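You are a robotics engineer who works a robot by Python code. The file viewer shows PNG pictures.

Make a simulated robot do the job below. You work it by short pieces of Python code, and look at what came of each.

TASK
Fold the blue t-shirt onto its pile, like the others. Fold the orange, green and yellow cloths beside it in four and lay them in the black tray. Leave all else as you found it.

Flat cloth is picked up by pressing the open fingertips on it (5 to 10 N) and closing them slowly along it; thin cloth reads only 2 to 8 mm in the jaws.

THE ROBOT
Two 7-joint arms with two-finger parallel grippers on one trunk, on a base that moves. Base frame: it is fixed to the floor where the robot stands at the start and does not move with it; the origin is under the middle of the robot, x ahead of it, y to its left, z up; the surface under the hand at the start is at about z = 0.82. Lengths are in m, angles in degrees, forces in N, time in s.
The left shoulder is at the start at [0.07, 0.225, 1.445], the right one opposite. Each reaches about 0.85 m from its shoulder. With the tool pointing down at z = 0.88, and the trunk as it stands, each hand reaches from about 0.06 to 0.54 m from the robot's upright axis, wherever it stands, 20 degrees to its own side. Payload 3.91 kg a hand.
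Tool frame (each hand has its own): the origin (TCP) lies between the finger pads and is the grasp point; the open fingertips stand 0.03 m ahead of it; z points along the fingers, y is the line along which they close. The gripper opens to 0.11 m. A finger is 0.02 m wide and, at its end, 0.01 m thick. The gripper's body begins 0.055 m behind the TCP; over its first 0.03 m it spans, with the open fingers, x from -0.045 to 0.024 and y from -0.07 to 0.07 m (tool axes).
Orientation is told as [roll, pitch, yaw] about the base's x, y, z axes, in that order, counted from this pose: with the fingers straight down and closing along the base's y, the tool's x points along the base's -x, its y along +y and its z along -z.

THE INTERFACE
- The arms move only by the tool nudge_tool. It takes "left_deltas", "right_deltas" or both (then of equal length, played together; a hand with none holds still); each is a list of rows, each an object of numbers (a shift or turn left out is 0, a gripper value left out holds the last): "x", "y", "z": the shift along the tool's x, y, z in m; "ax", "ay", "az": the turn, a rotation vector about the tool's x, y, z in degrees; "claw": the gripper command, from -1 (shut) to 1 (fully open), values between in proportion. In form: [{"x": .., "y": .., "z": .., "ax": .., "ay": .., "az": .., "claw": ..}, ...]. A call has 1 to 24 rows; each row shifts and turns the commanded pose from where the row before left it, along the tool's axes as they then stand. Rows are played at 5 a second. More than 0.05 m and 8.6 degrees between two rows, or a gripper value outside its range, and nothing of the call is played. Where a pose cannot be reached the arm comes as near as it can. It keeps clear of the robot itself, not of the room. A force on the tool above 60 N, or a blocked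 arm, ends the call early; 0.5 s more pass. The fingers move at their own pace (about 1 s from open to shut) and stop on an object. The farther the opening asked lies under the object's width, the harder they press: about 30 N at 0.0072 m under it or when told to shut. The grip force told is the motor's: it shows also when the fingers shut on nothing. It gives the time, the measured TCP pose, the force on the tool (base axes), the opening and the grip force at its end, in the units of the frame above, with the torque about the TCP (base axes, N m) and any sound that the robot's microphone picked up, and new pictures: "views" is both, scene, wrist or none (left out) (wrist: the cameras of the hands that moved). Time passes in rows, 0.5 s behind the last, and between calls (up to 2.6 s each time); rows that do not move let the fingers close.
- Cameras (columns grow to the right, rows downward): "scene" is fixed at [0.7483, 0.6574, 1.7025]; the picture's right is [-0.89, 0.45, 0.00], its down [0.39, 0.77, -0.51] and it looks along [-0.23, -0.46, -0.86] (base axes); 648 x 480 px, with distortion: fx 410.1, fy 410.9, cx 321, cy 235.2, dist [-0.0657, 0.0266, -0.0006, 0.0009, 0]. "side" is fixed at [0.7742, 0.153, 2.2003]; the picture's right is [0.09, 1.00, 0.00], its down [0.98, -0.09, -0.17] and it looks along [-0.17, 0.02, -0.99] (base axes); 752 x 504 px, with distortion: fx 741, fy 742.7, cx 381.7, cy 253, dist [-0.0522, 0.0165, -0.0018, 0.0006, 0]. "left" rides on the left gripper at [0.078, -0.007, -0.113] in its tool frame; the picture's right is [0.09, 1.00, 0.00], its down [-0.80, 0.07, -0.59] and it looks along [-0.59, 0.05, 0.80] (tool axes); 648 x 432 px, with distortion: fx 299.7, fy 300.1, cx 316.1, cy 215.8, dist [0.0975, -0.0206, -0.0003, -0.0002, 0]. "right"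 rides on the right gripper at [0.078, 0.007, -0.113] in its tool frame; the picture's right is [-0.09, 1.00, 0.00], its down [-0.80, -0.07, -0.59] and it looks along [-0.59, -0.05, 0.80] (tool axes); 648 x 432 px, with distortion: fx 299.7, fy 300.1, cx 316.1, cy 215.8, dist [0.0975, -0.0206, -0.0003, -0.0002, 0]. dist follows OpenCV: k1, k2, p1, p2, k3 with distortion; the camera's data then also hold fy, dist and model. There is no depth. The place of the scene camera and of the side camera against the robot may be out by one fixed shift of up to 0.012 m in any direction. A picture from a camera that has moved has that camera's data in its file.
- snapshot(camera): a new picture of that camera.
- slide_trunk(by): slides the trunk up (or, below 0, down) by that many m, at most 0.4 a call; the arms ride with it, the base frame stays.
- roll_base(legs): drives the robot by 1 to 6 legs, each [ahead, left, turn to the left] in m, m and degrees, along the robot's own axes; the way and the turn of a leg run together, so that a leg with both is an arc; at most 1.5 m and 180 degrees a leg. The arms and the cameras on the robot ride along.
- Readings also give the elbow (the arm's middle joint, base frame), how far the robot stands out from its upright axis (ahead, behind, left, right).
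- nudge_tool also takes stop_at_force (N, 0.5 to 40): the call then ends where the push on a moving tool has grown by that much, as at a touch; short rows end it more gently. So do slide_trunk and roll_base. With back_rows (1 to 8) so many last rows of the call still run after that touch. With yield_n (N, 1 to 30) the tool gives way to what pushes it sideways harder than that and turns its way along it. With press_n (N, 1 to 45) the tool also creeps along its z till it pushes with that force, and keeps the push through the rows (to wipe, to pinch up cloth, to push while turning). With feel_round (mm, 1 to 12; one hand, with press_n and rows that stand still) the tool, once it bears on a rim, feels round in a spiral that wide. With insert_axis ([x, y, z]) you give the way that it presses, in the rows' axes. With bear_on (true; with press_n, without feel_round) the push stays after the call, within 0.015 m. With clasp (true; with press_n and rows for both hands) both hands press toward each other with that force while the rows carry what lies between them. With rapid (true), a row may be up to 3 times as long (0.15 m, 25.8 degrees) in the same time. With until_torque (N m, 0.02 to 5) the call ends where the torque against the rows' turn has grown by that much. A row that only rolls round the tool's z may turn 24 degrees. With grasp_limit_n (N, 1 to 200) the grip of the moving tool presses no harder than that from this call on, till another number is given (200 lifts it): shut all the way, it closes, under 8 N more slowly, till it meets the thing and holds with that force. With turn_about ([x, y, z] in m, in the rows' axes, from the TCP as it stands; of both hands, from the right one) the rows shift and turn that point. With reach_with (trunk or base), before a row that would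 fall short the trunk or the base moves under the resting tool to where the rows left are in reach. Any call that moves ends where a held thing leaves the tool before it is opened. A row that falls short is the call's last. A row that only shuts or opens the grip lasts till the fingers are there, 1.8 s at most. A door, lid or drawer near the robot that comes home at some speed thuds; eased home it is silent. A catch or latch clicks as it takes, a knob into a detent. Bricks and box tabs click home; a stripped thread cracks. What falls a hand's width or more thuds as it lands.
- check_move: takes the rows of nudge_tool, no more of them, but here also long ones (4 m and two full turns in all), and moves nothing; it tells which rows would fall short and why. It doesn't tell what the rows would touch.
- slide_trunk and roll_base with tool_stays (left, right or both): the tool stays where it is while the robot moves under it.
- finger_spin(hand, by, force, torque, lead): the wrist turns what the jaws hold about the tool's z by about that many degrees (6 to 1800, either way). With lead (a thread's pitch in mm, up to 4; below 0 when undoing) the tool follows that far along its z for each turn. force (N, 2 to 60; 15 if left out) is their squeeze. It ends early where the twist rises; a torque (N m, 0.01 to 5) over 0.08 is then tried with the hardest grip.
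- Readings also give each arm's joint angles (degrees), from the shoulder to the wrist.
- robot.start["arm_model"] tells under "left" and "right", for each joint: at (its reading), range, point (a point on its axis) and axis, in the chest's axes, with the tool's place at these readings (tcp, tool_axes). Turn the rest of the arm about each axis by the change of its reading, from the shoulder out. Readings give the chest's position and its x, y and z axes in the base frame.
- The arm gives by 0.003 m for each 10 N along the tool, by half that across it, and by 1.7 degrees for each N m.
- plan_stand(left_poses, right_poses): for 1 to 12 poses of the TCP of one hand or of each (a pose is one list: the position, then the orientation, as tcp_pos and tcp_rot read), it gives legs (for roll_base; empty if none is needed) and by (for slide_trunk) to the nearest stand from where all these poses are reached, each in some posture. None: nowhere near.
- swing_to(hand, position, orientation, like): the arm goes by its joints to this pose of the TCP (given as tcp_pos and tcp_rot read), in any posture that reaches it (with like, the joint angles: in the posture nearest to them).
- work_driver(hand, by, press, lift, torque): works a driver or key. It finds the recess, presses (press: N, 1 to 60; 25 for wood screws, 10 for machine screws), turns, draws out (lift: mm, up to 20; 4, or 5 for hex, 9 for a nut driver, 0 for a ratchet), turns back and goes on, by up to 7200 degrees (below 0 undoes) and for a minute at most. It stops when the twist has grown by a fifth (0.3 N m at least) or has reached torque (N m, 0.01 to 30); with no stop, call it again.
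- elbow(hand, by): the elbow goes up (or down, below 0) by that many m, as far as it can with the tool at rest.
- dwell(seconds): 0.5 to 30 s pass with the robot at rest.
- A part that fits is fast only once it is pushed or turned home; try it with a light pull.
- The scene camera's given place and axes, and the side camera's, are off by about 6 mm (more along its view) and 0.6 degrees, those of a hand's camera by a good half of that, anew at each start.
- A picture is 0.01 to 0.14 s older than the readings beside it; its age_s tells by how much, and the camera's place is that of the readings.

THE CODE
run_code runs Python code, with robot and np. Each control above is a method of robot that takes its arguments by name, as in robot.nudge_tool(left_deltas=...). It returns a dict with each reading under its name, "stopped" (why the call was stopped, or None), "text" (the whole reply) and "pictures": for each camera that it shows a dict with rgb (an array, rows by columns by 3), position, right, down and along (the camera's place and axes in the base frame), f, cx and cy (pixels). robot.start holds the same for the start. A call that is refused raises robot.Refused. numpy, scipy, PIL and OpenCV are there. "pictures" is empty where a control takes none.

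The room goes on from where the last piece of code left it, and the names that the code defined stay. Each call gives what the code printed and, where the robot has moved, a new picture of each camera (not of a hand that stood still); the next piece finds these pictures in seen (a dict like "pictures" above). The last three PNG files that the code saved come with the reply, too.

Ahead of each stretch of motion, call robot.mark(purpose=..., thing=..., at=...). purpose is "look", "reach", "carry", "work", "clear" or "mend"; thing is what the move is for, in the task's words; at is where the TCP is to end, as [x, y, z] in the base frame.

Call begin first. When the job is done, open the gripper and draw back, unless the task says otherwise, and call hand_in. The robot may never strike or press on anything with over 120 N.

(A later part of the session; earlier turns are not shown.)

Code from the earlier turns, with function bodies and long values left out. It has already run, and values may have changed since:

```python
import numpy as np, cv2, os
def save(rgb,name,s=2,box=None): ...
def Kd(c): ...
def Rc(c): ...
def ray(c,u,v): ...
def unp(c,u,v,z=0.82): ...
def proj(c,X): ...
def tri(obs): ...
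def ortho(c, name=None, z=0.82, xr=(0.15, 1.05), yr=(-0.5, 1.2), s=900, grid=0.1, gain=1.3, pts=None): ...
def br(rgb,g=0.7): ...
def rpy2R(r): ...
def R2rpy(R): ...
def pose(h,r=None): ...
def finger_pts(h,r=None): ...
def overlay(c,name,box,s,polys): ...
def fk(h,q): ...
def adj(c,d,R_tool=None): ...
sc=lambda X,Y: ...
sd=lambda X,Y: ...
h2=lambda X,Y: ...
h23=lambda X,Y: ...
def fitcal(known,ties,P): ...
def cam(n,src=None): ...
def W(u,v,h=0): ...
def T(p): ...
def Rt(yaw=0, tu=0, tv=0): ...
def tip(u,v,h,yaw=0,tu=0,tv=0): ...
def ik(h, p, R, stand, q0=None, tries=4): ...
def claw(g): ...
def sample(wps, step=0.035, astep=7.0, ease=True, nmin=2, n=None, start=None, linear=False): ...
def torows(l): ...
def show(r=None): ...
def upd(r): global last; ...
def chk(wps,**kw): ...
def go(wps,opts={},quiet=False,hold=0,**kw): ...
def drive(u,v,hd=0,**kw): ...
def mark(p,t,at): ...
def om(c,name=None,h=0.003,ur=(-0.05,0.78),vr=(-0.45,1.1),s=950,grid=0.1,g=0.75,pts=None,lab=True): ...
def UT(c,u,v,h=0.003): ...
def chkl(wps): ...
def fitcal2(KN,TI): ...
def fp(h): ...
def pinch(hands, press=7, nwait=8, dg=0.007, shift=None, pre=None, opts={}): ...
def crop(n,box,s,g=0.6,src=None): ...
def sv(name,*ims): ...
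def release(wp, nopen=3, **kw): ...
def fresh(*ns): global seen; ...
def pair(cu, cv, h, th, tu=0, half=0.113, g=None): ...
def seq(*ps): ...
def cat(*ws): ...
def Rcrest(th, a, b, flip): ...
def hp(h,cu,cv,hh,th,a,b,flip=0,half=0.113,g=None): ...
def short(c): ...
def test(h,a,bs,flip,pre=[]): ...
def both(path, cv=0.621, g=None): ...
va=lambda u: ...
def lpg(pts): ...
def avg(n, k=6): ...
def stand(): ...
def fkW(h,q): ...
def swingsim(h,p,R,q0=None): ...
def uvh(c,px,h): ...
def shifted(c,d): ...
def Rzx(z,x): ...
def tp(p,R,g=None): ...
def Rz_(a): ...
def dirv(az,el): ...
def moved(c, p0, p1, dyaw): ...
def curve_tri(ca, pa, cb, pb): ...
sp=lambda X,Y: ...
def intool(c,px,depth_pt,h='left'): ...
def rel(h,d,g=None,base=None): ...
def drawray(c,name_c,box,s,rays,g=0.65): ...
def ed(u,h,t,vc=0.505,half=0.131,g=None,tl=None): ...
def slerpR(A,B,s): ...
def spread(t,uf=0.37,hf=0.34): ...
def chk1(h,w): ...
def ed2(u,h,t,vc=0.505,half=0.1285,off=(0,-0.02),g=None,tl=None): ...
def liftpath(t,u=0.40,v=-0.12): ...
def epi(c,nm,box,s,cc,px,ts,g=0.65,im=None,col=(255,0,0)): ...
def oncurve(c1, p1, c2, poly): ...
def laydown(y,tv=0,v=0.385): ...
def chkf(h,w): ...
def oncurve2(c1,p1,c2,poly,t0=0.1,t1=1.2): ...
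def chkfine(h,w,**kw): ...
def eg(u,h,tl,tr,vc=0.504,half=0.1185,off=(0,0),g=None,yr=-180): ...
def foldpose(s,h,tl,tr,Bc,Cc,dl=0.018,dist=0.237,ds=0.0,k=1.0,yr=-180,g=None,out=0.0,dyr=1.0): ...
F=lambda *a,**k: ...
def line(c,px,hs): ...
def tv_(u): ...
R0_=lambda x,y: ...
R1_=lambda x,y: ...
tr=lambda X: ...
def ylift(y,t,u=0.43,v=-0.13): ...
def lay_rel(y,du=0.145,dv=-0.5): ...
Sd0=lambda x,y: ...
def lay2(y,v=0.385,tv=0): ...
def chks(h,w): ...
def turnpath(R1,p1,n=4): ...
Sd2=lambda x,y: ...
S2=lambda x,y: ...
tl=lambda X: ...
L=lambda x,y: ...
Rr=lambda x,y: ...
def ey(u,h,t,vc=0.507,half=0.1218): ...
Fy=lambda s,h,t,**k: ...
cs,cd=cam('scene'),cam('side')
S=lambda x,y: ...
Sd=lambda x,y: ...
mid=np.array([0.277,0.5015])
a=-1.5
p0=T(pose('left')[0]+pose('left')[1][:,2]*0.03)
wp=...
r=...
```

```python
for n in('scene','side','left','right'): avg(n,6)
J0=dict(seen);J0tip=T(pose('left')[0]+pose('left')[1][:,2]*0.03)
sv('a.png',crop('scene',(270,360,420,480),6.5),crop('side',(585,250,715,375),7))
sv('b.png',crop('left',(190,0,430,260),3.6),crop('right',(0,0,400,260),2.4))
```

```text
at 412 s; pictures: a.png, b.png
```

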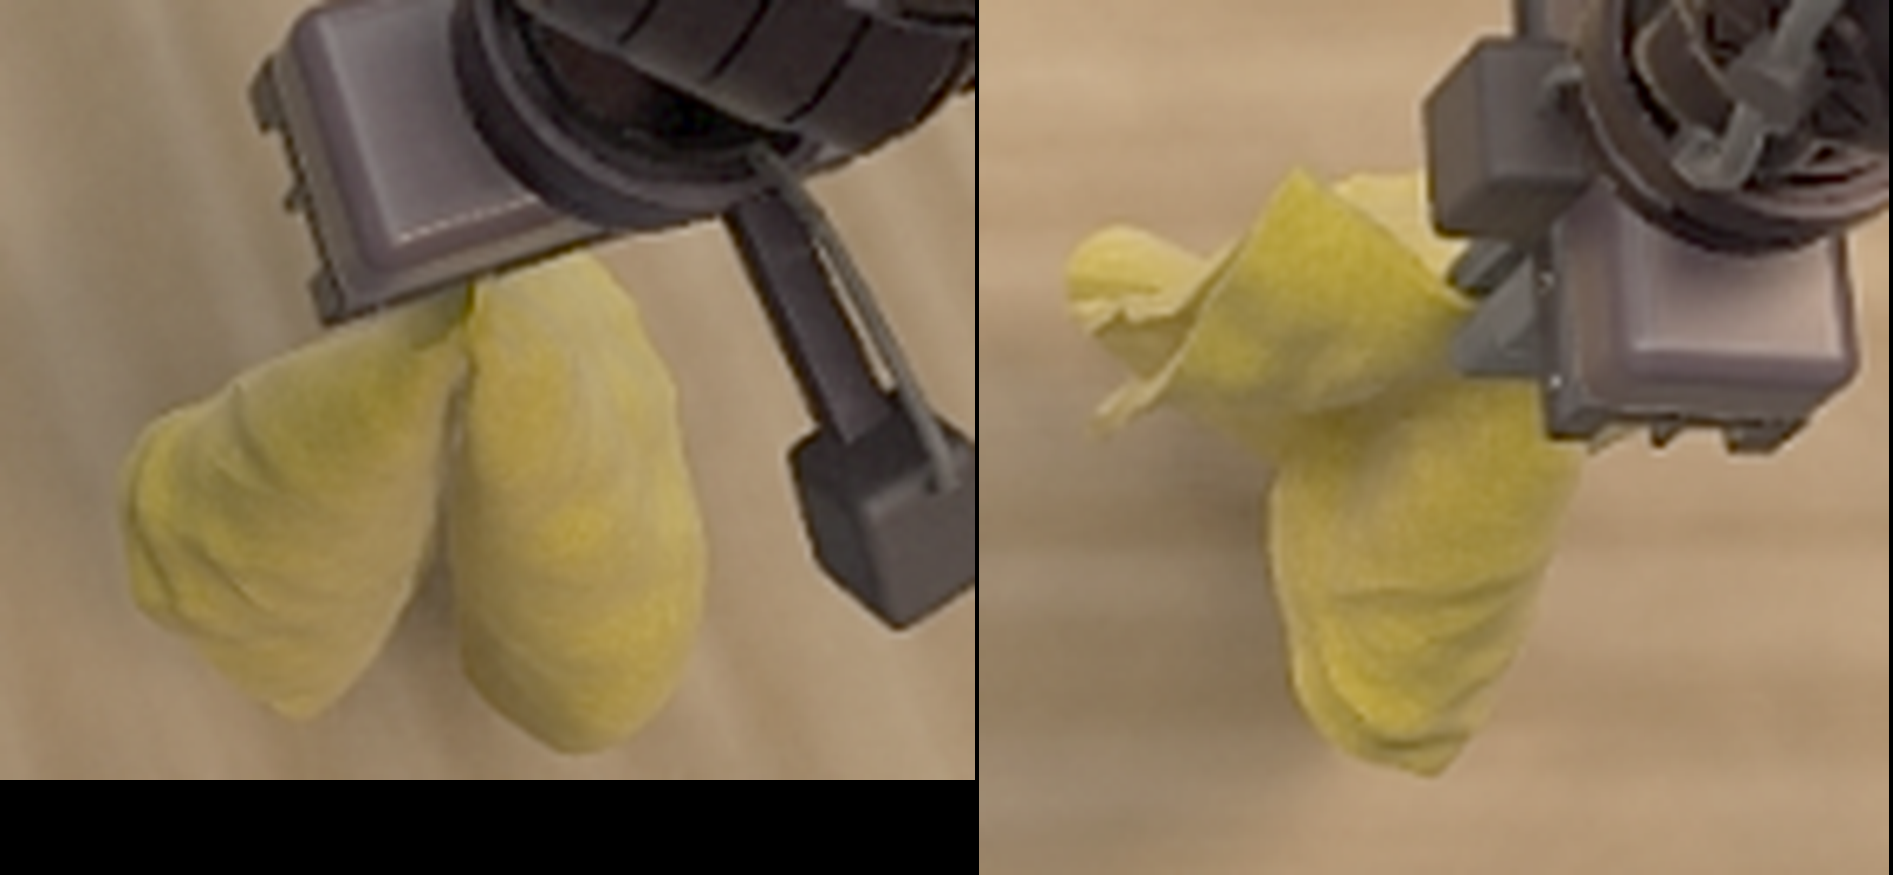

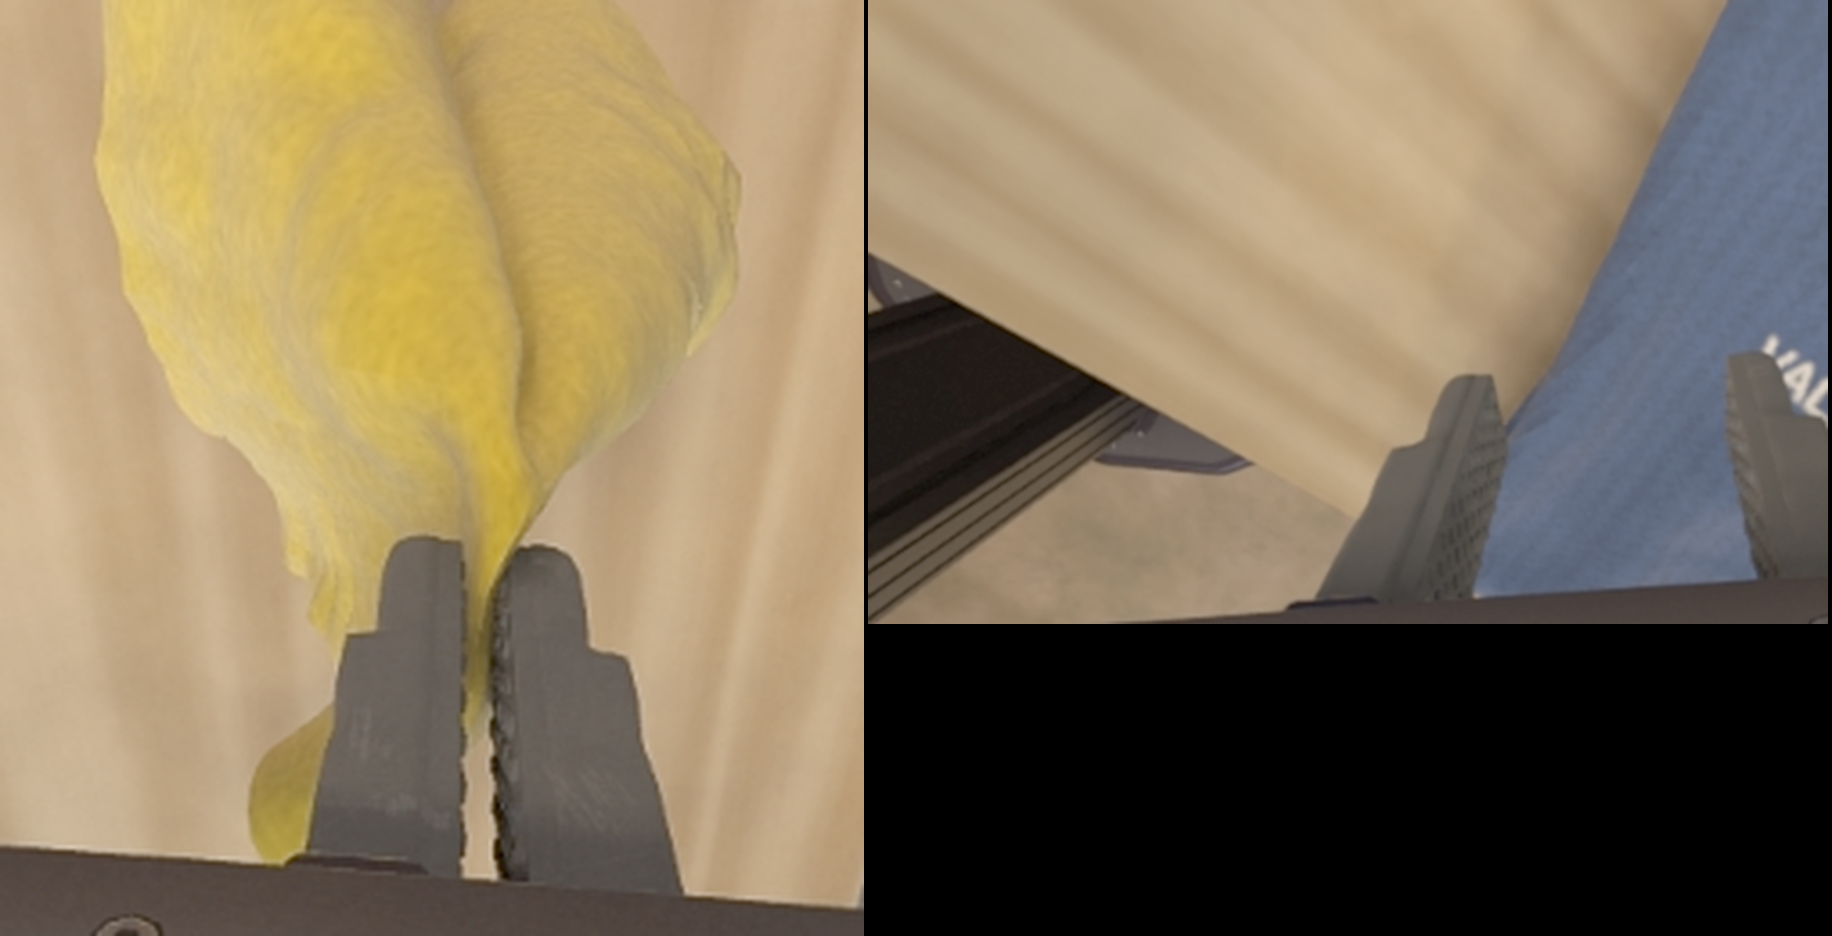

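```python
cl,cs,cd=[cam(n,J0) for n in('left','scene','side')]
S=lambda x,y:(270+x/6.5-0.5,360+y/6.5-0.5);Sd=lambda x,y:(585+(x-979)/7-0.5,250+y/7-0.5);L=lambda x,y:(190+x/3.6-0.5,y/3.6-0.5)
def rl(c,px,hs=(0.04,0.08,0.12,0.16,0.2)): return [(UT(c,*px,h)-J0tip).round(3).tolist() for h in hs]
print('scene far tip',rl(cs,S(300,718)));print('scene far side',rl(cs,S(125,520)));print('scene near tip',rl(cs,S(575,752)))
print('side far tip',rl(cd,Sd(1440,775)));print('side left lobe',rl(cd,Sd(1070,270)));print('side corner',rl(cd,Sd(1098,425)));print('side ridge end',rl(cd,Sd(1298,170),(0.2,0.23,0.25)))
print('left lobe',rl(cl,L(250,810)));print('left far',rl(cl,L(738,180)));print('left near',rl(cl,L(97,160)))
sv('a.png',crop('left',(0,0,648,432),2,src=J0))
```

```text
scene far tip [[0.068, 0.068, -0.216], [0.068, 0.069, -0.176], [0.068, 0.07, -0.136], [0.068, 0.07, -0.096], [0.067, 0.071, -0.056]]
scene far side [[0.094, 0.003, -0.216], [0.092, 0.007, -0.176], [0.091, 0.01, -0.136], [0.089, 0.014, -0.096], [0.088, 0.018, -0.056]]
scene near tip [[0.003, 0.106, -0.216], [0.006, 0.105, -0.176], [0.009, 0.104, -0.136], [0.012, 0.103, -0.096], [0.015, 0.101, -0.056]]
side far tip [[0.094, 0.058, -0.216], [0.095, 0.043, -0.176], [0.096, 0.029, -0.136], [0.097, 0.014, -0.096], [0.097, -0.001, -0.056]]
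side left lobe [[-0.039, -0.028, -0.216], [-0.035, -0.04, -0.176], [-0.03, -0.052, -0.136], [-0.025, -0.064, -0.096], [-0.02, -0.076, -0.056]]
side corner [[0.001, -0.023, -0.216], [0.005, -0.036, -0.176], [0.008, -0.048, -0.136], [0.012, -0.061, -0.096], [0.016, -0.073, -0.056]]
side ridge end [[-0.042, -0.022, -0.056], [-0.037, -0.032, -0.026], [-0.035, -0.039, -0.006]]
left lobe [[-0.043, -0.198, -0.216], [-0.041, -0.167, -0.176], [-0.04, -0.137, -0.136], [-0.038, -0.106, -0.096], [-0.037, -0.075, -0.056]]
left far [[0.132, 0.016, -0.216], [0.114, 0.022, -0.176], [0.095, 0.029, -0.136], [0.077, 0.035, -0.096], [0.059, 0.042, -0.056]]
left near [[-0.054, 0.027, -0.216], [-0.051, 0.033, -0.176], [-0.049, 0.038, -0.136], [-0.046, 0.043, -0.096], [-0.043, 0.048, -0.056]]
at 412 s; pictures: a.png
```

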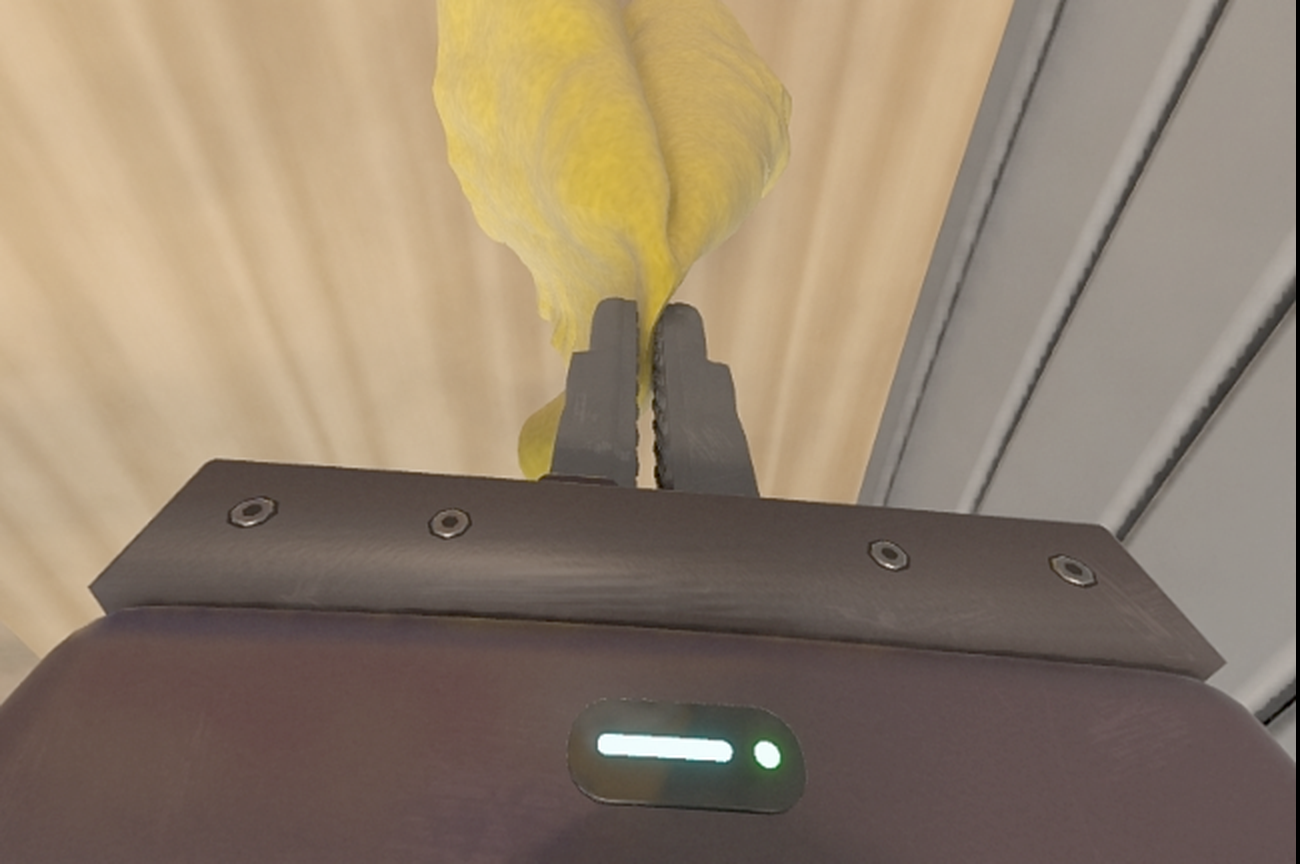

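```python
mark('carry','yellow cloth',pose('left')[0]+W(-0.143,0.30)-W(-0.206,0.531))
r=drive(-0.143,0.30)
```

```text
base T [-0.14  0.3   0.  ]
left tip(T) [0.5041 0.3838 0.2555] rot [11.6, 1.2, -100.3] F [0.9, 1.1, -1.2] gap 0.0045 19.4 q [89, 12, -107, 57, -67, 0, 41] elb h 0.62
right tip(T) [ 0.2497 -0.0048  0.2189] rot [6.9, 7.0, -139.0] F [0.7, 0.5, -1.3] gap 0.0487 0.0 q [59, 76, -80, 121, -68, -24, -95] elb h 0.58
t 414.1 stopped None base [0.0838, 0.3079, -3.7] chest z 1.4473
at 415 s; pictures: scene, right, left, side
```

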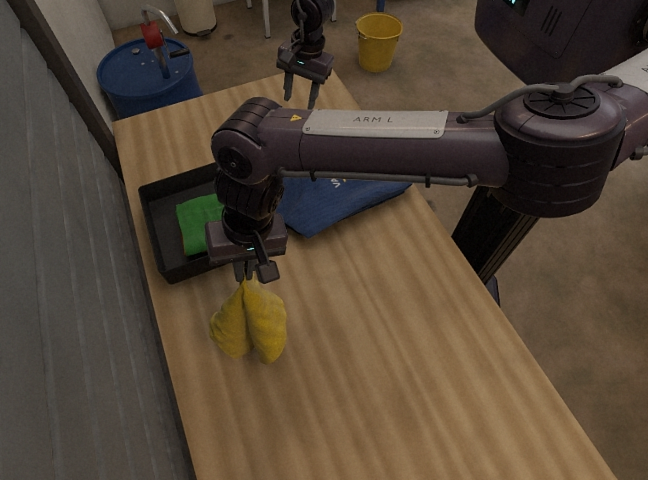

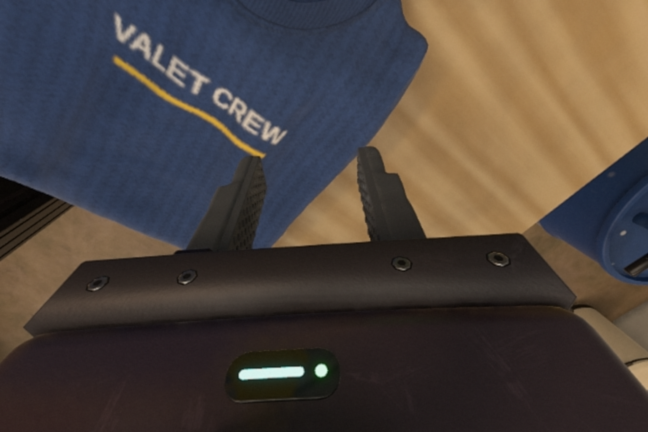

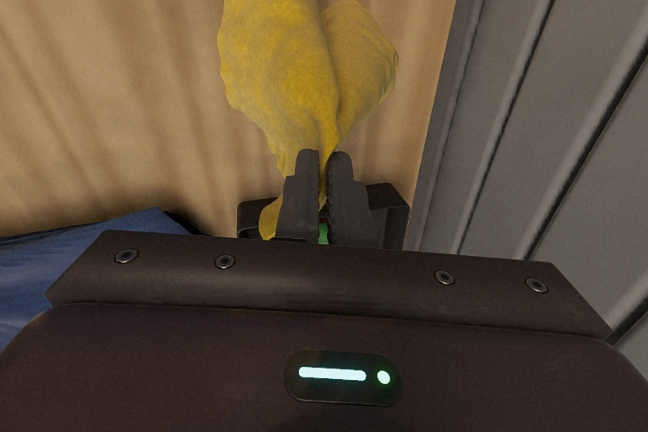

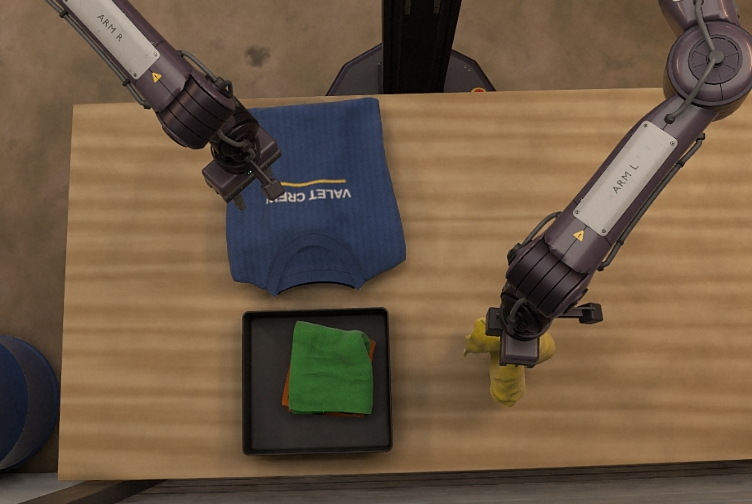

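```python
for n in('scene','side','left'): avg(n,6)
J1=dict(seen);J1tip=T(pose('left')[0]+pose('left')[1][:,2]*0.03)
sv('a.png',crop('scene',(180,240,330,400),6),crop('side',(440,280,590,420),6.5))
sv('b.png',crop('left',(190,0,430,260),3.6))
```

```text
at 419 s; pictures: a.png, b.png
```

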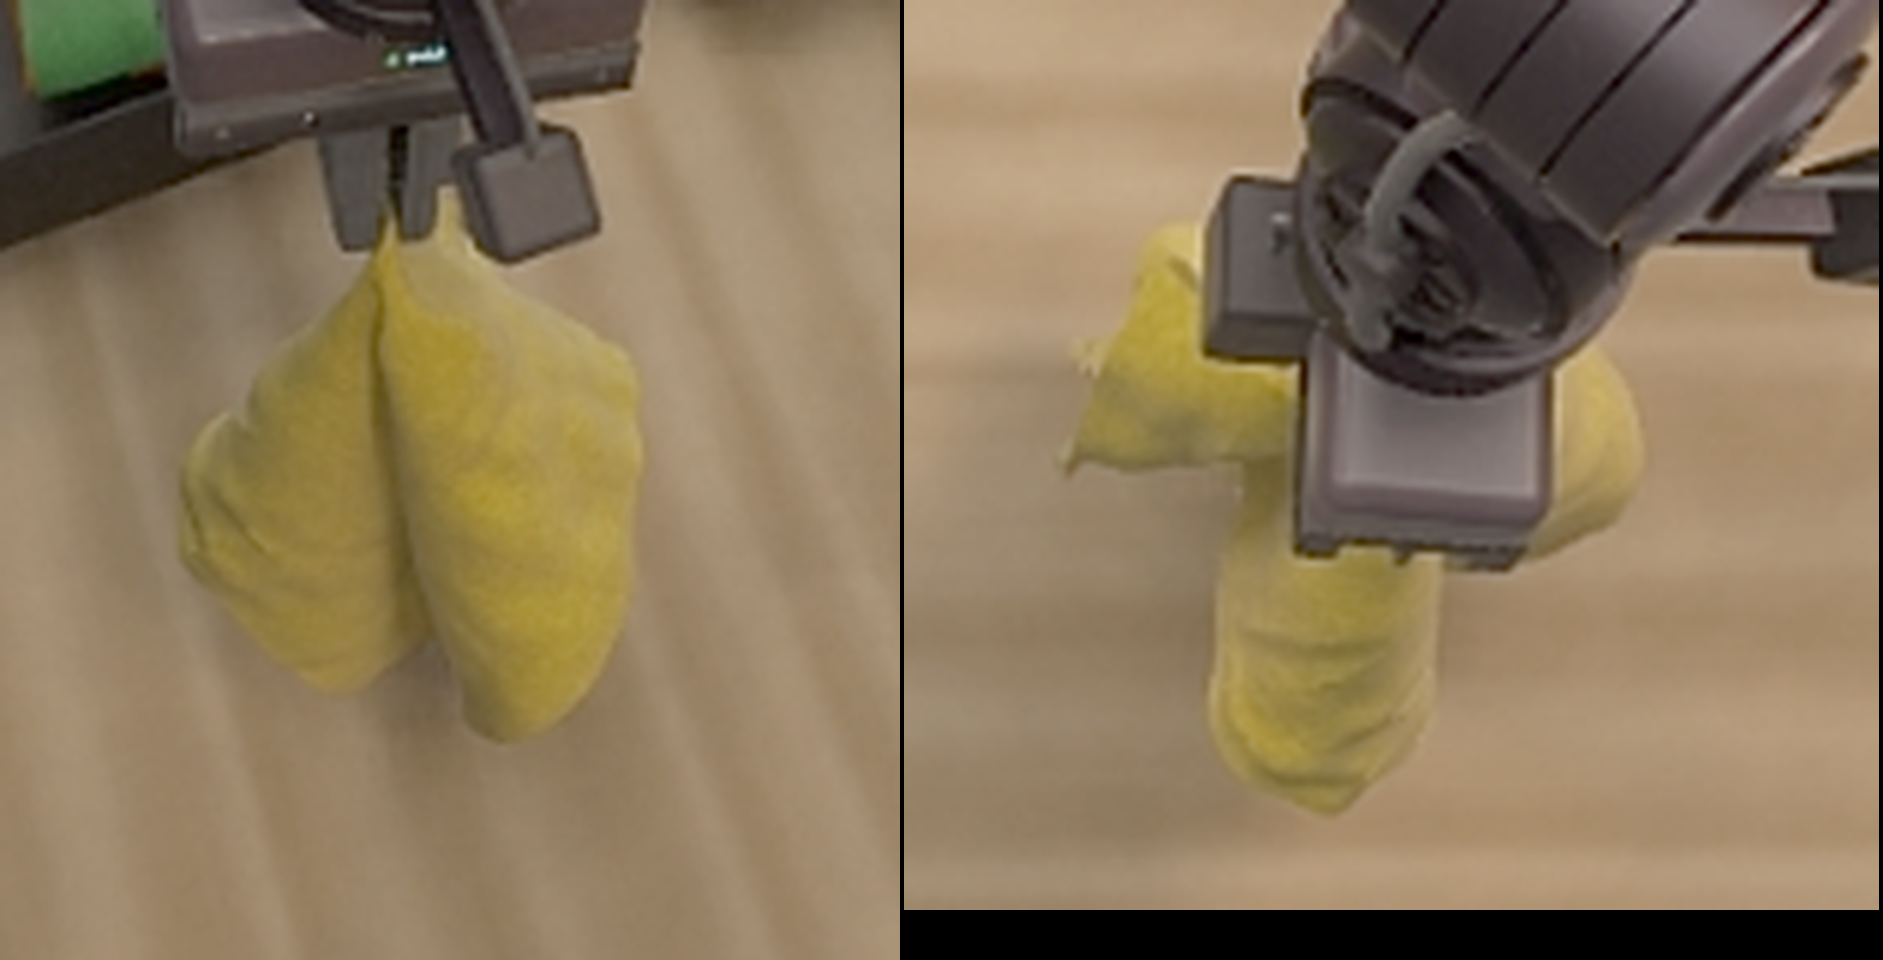

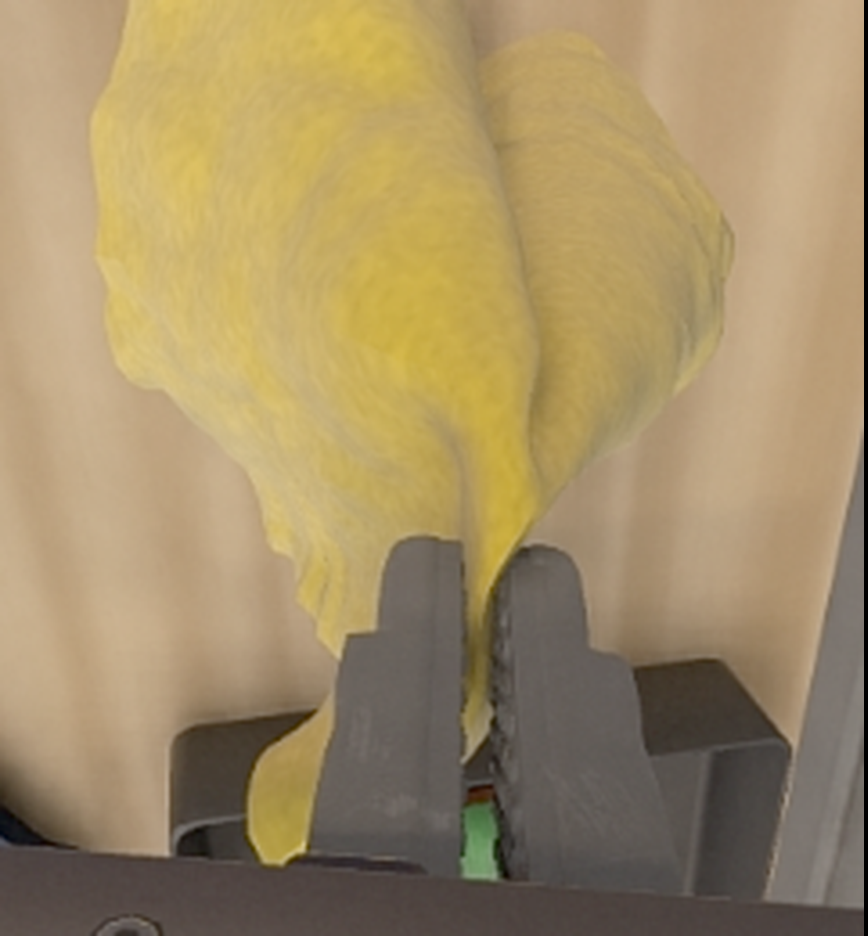

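```python
cs1,cd1=cam('scene',J1),cam('side',J1)
cs0=moved(cam('scene',J0),J0tip,J1tip,-0.9);cd0=moved(cam('side',J0),J0tip,J1tip,-0.9)
S1=lambda x,y:(180+x/6-0.5,240+y/6-0.5);Sd1=lambda x,y:(440+(x-904)/6.5-0.5,280+y/6.5-0.5)
for nm,obs in dict(near=[(cs0,*S(575,752)),(cs1,*S1(505,740))],far=[(cs0,*S(300,718)),(cs1,*S1(340,692))],farside=[(cs0,*S(125,520)),(cs1,*S1(182,520))],cornerA=[(cd0,*Sd(1098,425)),(cd1,*Sd1(1068,468))],cornerB=[(cd0,*Sd(1085,325)),(cd1,*Sd1(1075,350))],ridge=[(cd0,*Sd(1298,170)),(cd1,*Sd1(1160,228))],fartip=[(cd0,*Sd(1440,775)),(cd1,*Sd1(1335,812))]).items():
    X,e_=tri(obs);print(nm,(T(X)-J1tip).round(3),np.round(e_,4))
```

```text
near [ 0.015  0.106 -0.148] [0.0061 0.0061]
far [ 0.067  0.067 -0.169] [0.0022 0.0022]
farside [ 0.091  0.01  -0.127] [0.0002 0.0002]
cornerA [ 0.006 -0.048 -0.137] [0.0012 0.0012]
cornerB [-0.023 -0.041 -0.164] [0.0037 0.0037]
ridge [-0.04  -0.039 -0.008] [0.0047 0.0047]
fartip [ 0.095  0.007 -0.083] [0.0019 0.0019]
at 419 s; pictures: none, as the robot has not moved
```

```python
mark('mend','yellow cloth',pose('left')[0]+W(-0.2,0.53)-W(-0.14,0.30))
r=drive(-0.2,0.53)
RL0=pose('left')[1];RR0=pose('right')[1]
RRv=Rzx(dirv(65,-15),[0,0,-1])
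for t,pl in((25,(0.33,0.57,0.44)),(30,(0.35,0.57,0.44)),(20,(0.33,0.57,0.42))):
    wp={'left':[tip(0.40,0.60,0.36,-96,(12+t)/2),tip(*pl,-96,t)],'right':[tp((0.22,0.30,0.28),Rt(150,25,25)),tp((pl[0]-0.055,pl[1]-0.165,pl[2]-0.115),RRv,0.036)]}
    print(t);r=chk(wp,astep=7.5)
```

```text
base T [-0.203  0.533  0.   ]
left tip(T) [0.442  0.6205 0.2561] rot [11.7, 1.0, -100.2] F [0.3, 0.4, -1.0] gap 0.0045 19.6 q [89, 12, -107, 57, -66, 0, 41] elb h 0.62
right tip(T) [0.1883 0.2317 0.2199] rot [7.1, 7.0, -138.8] F [0.5, 1.0, -1.1] gap 0.0487 0.1 q [59, 76, -80, 121, -68, -24, -95] elb h 0.58
t 421.0 stopped None base [0.0351, 0.545, -3.6] chest z 1.4473
25
rows 26 every row is in reach
30
rows 26 every row is in reach
20
rows 26 every row is in reach
at 423 s; pictures: scene, right, left, side
```

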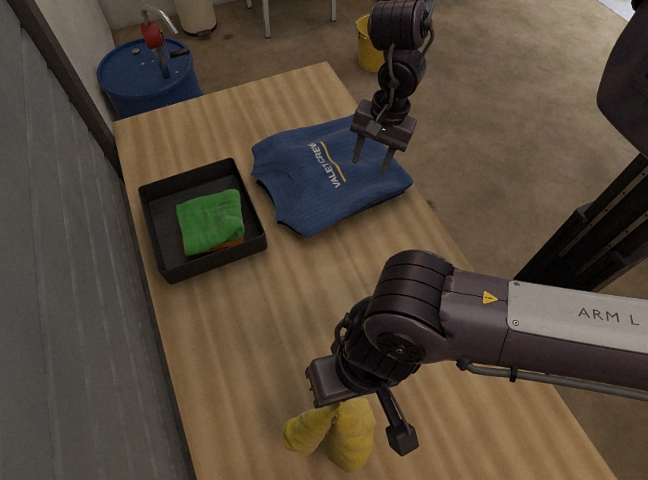

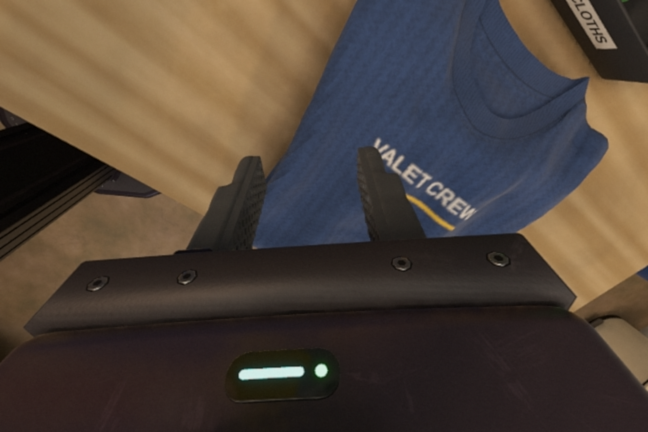

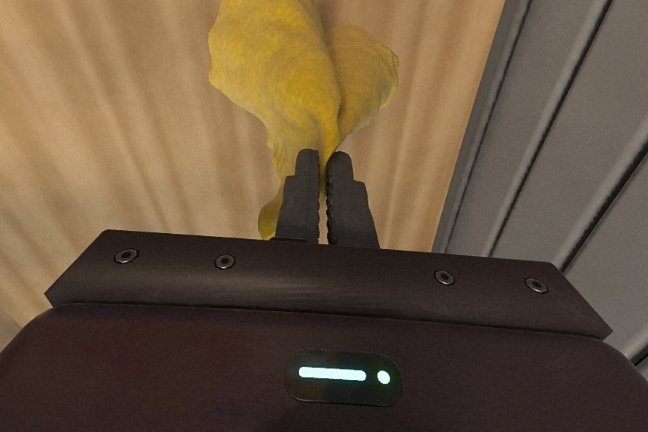

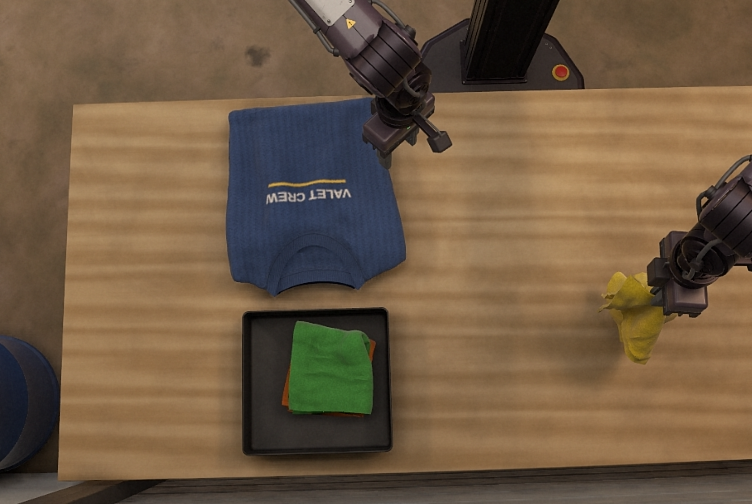

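```python
t=22;pl=(0.33,0.55,0.43)
wp={'left':[tip(0.395,0.59,0.355,-96,17),tip(*pl,-96,t)],'right':[tp((0.215,0.29,0.275),Rt(150,25,25)),tp((pl[0]-0.06,pl[1]-0.17,pl[2]-0.115),RRv,0.036)]}
r=chk(wp,astep=7.5)
if 'every row' in r['text']:
    mark('mend','yellow cloth',wp['right'][-1][0])
    r=go(wp,astep=7.5)
```

```text
rows 26 every row is in reach
rows 26
left tip(T) [0.3299 0.5486 0.4326] rot [21.7, 2.2, -99.3] F [1.4, 0.7, -1.7] gap 0.0045 19.3 q [120, 15, -109, 100, -72, 4, 78] elb h 0.77
right tip(T) [0.2698 0.3784 0.3169] rot [0.7, -75.0, 60.6] F [-1.1, 0.6, -0.8] gap 0.0356 0.0 q [38, 78, -77, 110, 1, 30, 55] elb h 0.57
t 433.8 stopped None base [0.035, 0.5448, -3.6] chest z 1.4473
["left joints allow a turn about the tool's z of: [270.0, -100.0]", "right joints allow a turn about the tool's z of: [120.0, -230.0]"]
at 434 s; pictures: scene, right, left, side
```

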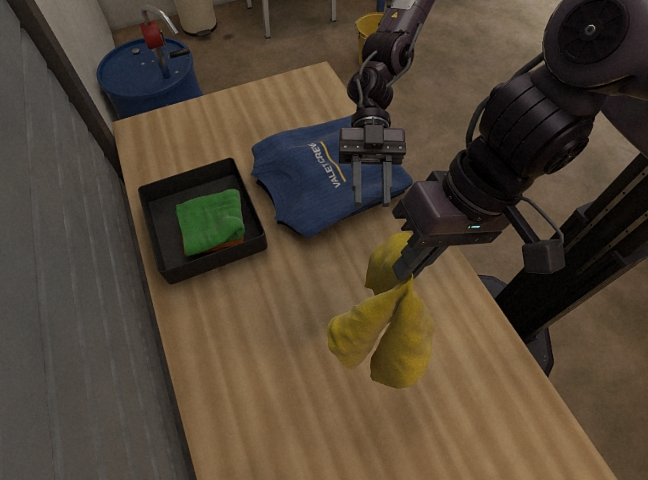

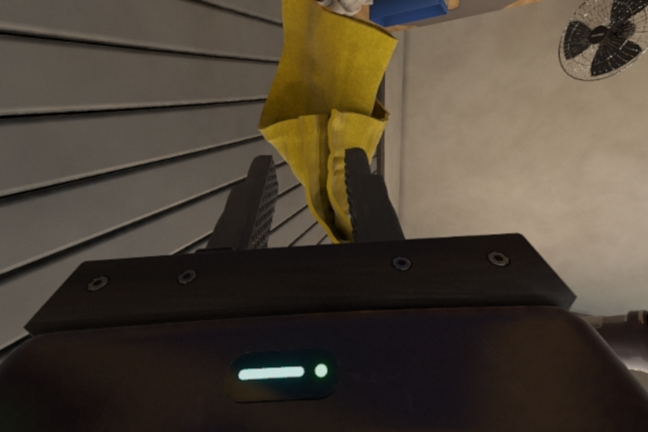

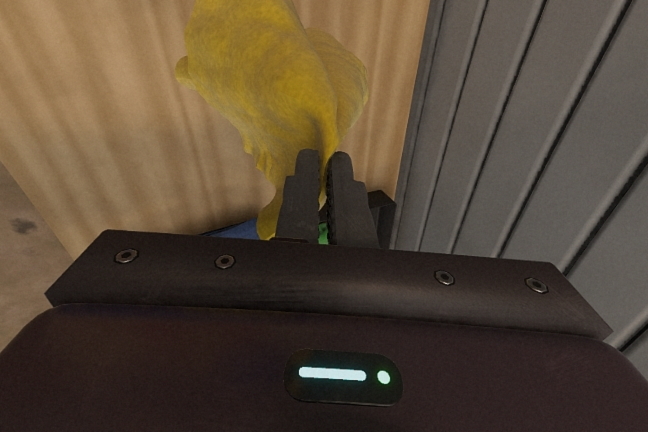

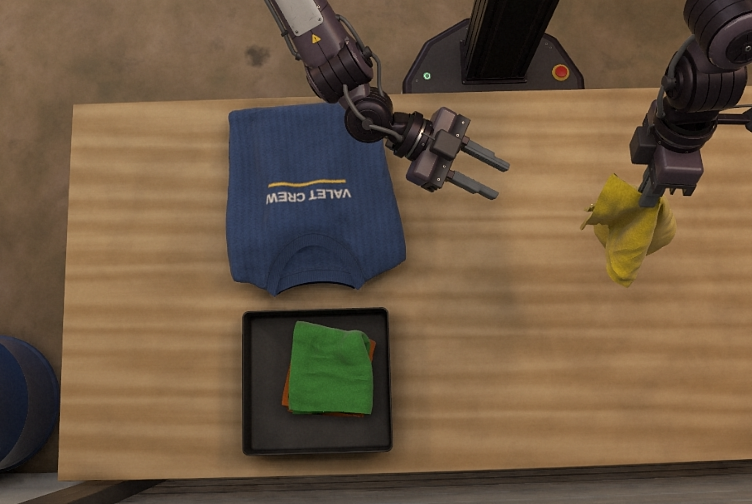

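```python
for n in('scene','side','left','right'): avg(n,6)
J2=dict(seen);J2tip=T(pose('left')[0]+pose('left')[1][:,2]*0.03)
sv('a.png',crop('right',(170,0,470,270),3.6),crop('side',(540,140,720,320),5))
sv('b.png',crop('scene',(320,240,500,420),5),crop('left',(190,0,430,260),3.4))
```

```text
at 434 s; pictures: a.png, b.png
```

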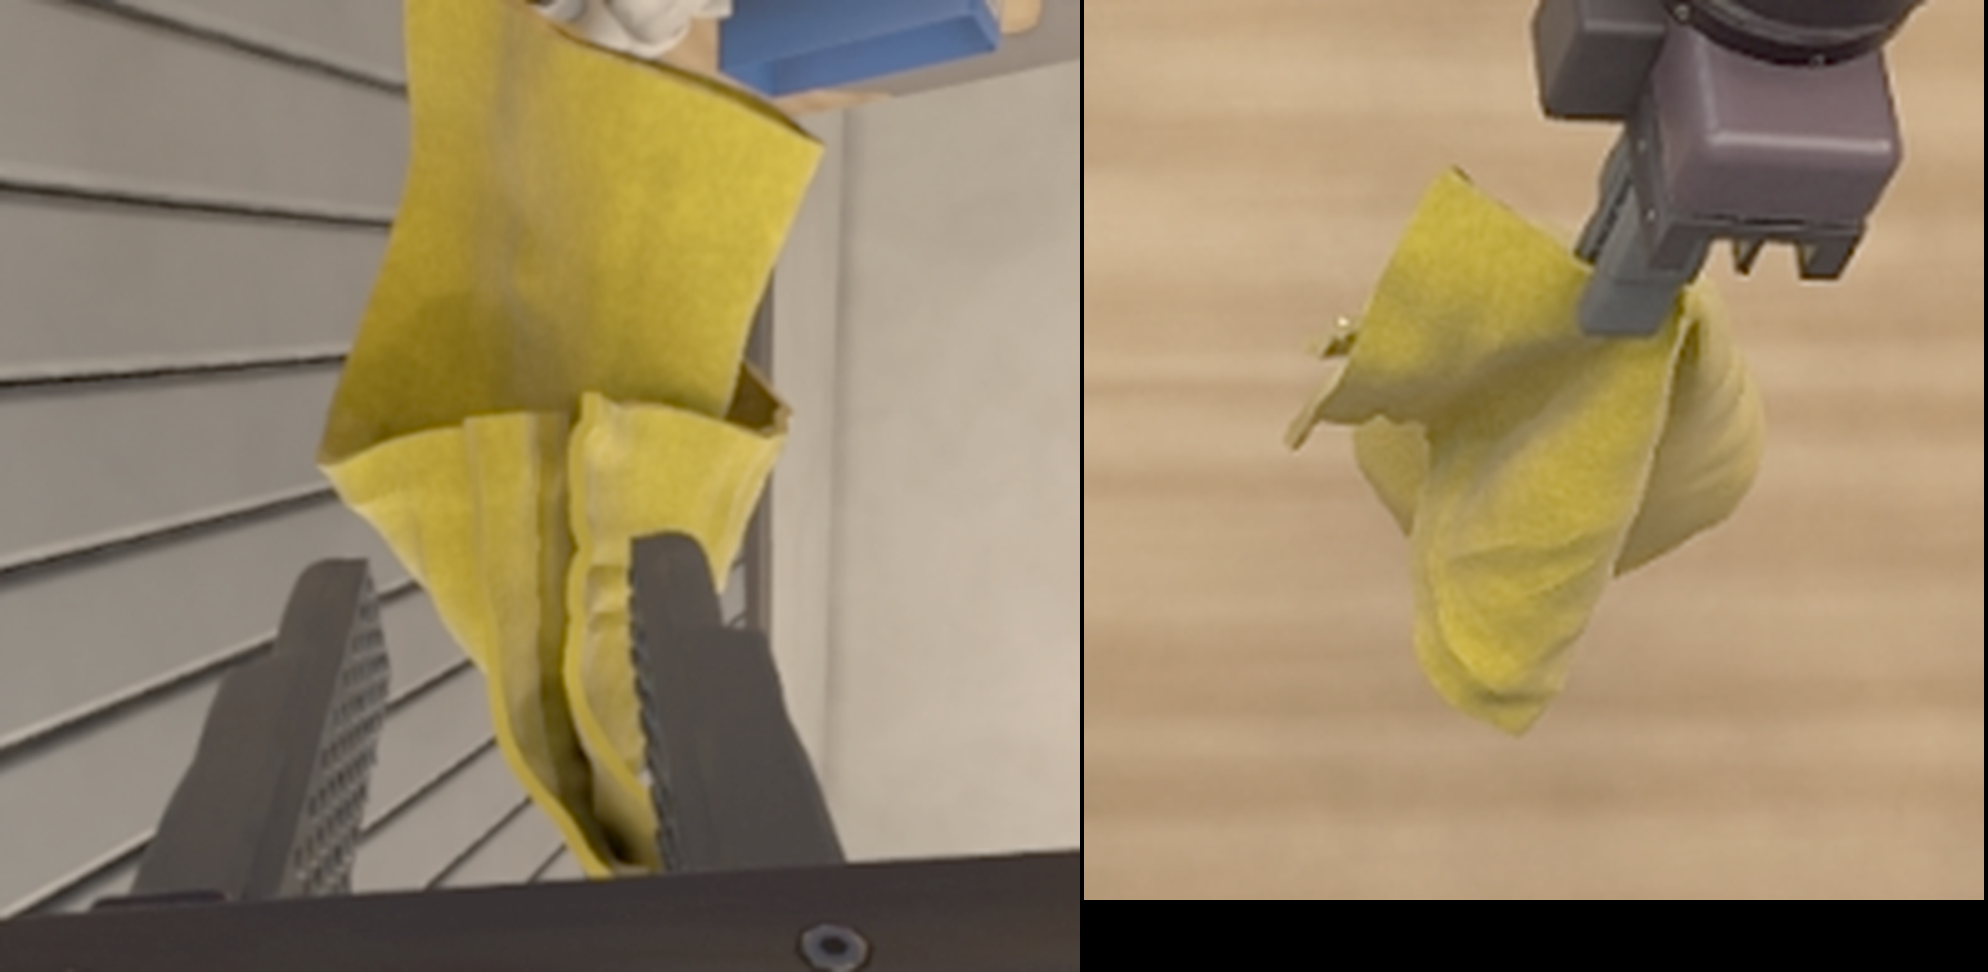

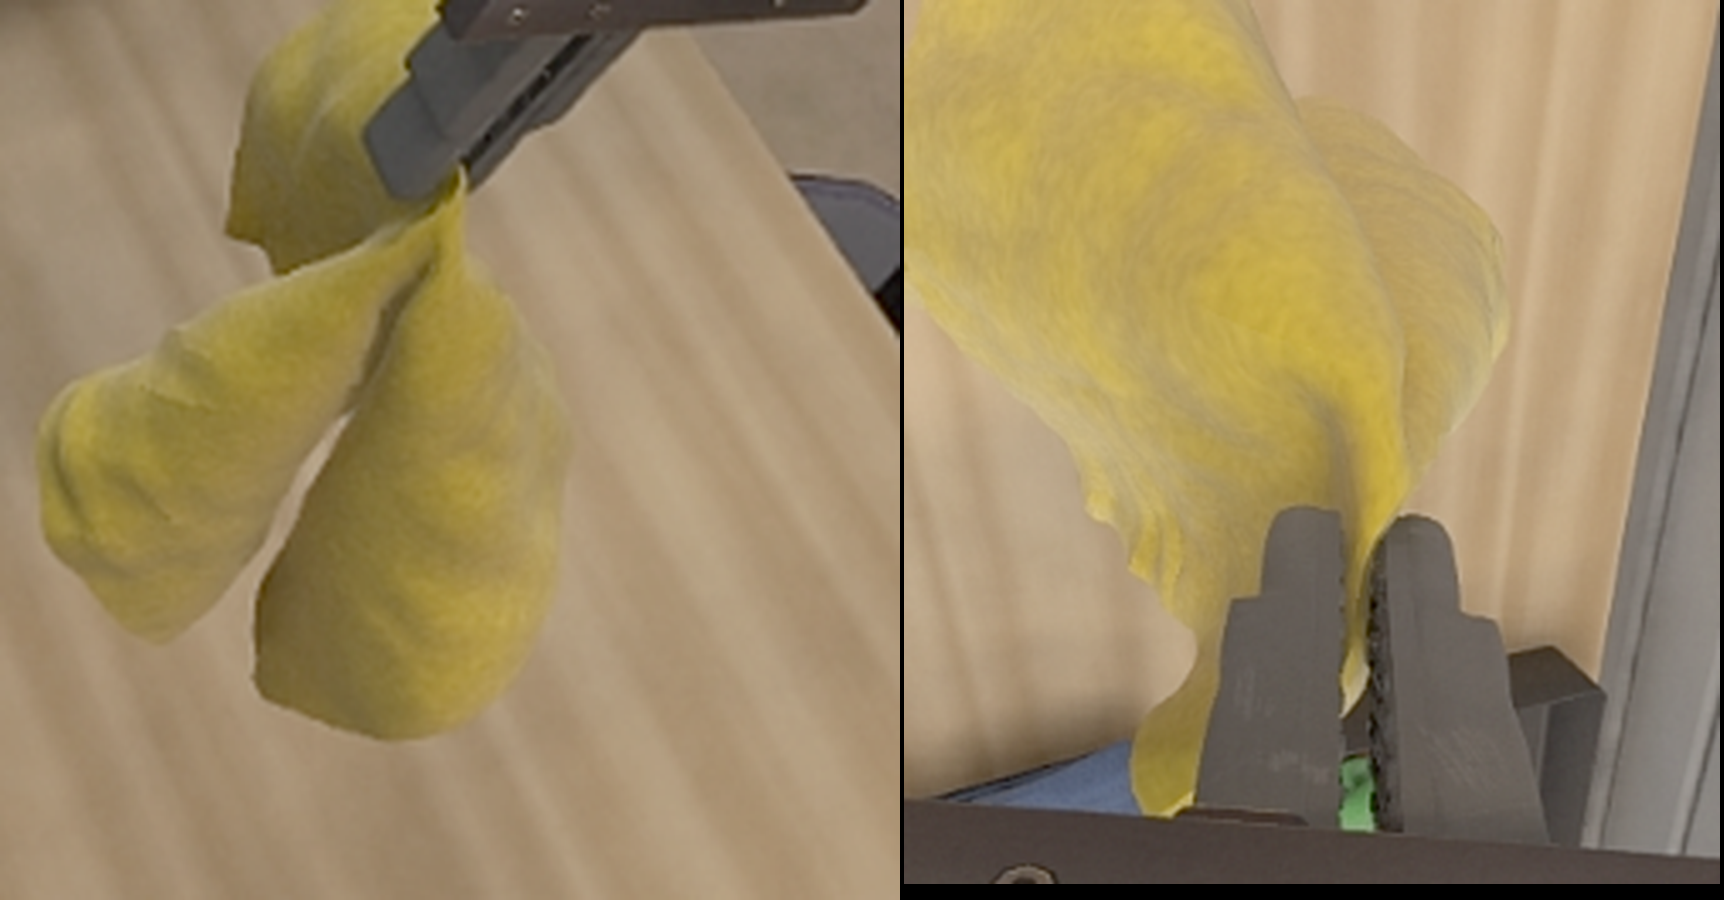

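```python
cr,cd,cs,cl=[cam(n,J2) for n in('right','side','scene','left')]
Rr=lambda x,y:(170+x/3.6-0.5,y/3.6-0.5);Sd=lambda x,y:(540+(x-1084)/5-0.5,140+y/5-0.5)
pR,RR=pose('right');tr=lambda X:(RR.T@(X-pR)).round(4)
for nm,p,q in(('B',(592,398),(1312,348)),('B',(592,398),(1343,322)),('B',(592,398),(1325,355)),('A',(468,420),(1292,445)),('C',(822,148),(1455,170))):
    X,e_=tri([(cr,*Rr(*p)),(cd,*Sd(*q))]);print(nm,T(X).round(4),tr(X),np.round(e_,4))
sv('a.png',crop('right',(290,90,370,250),6,src=J2),crop('side',(570,185,620,240),17,src=J2))
```

```text
B [0.3104 0.5061 0.2958] [-0.0139  0.0173  0.1639] [0.0004 0.0004]
B [0.308  0.5132 0.2977] [-0.0172  0.0224  0.1686] [0.0048 0.0048]
B [0.3124 0.51   0.2959] [-0.0152  0.0171  0.1681] [0.0007 0.0007]
A [0.3407 0.4968 0.2985] [-0.0178 -0.0141  0.1674] [0.0001 0.0001]
C [0.2564 0.5656 0.2495] [0.023  0.0913 0.2058] [0.0125 0.0125]
at 434 s; pictures: a.png
```

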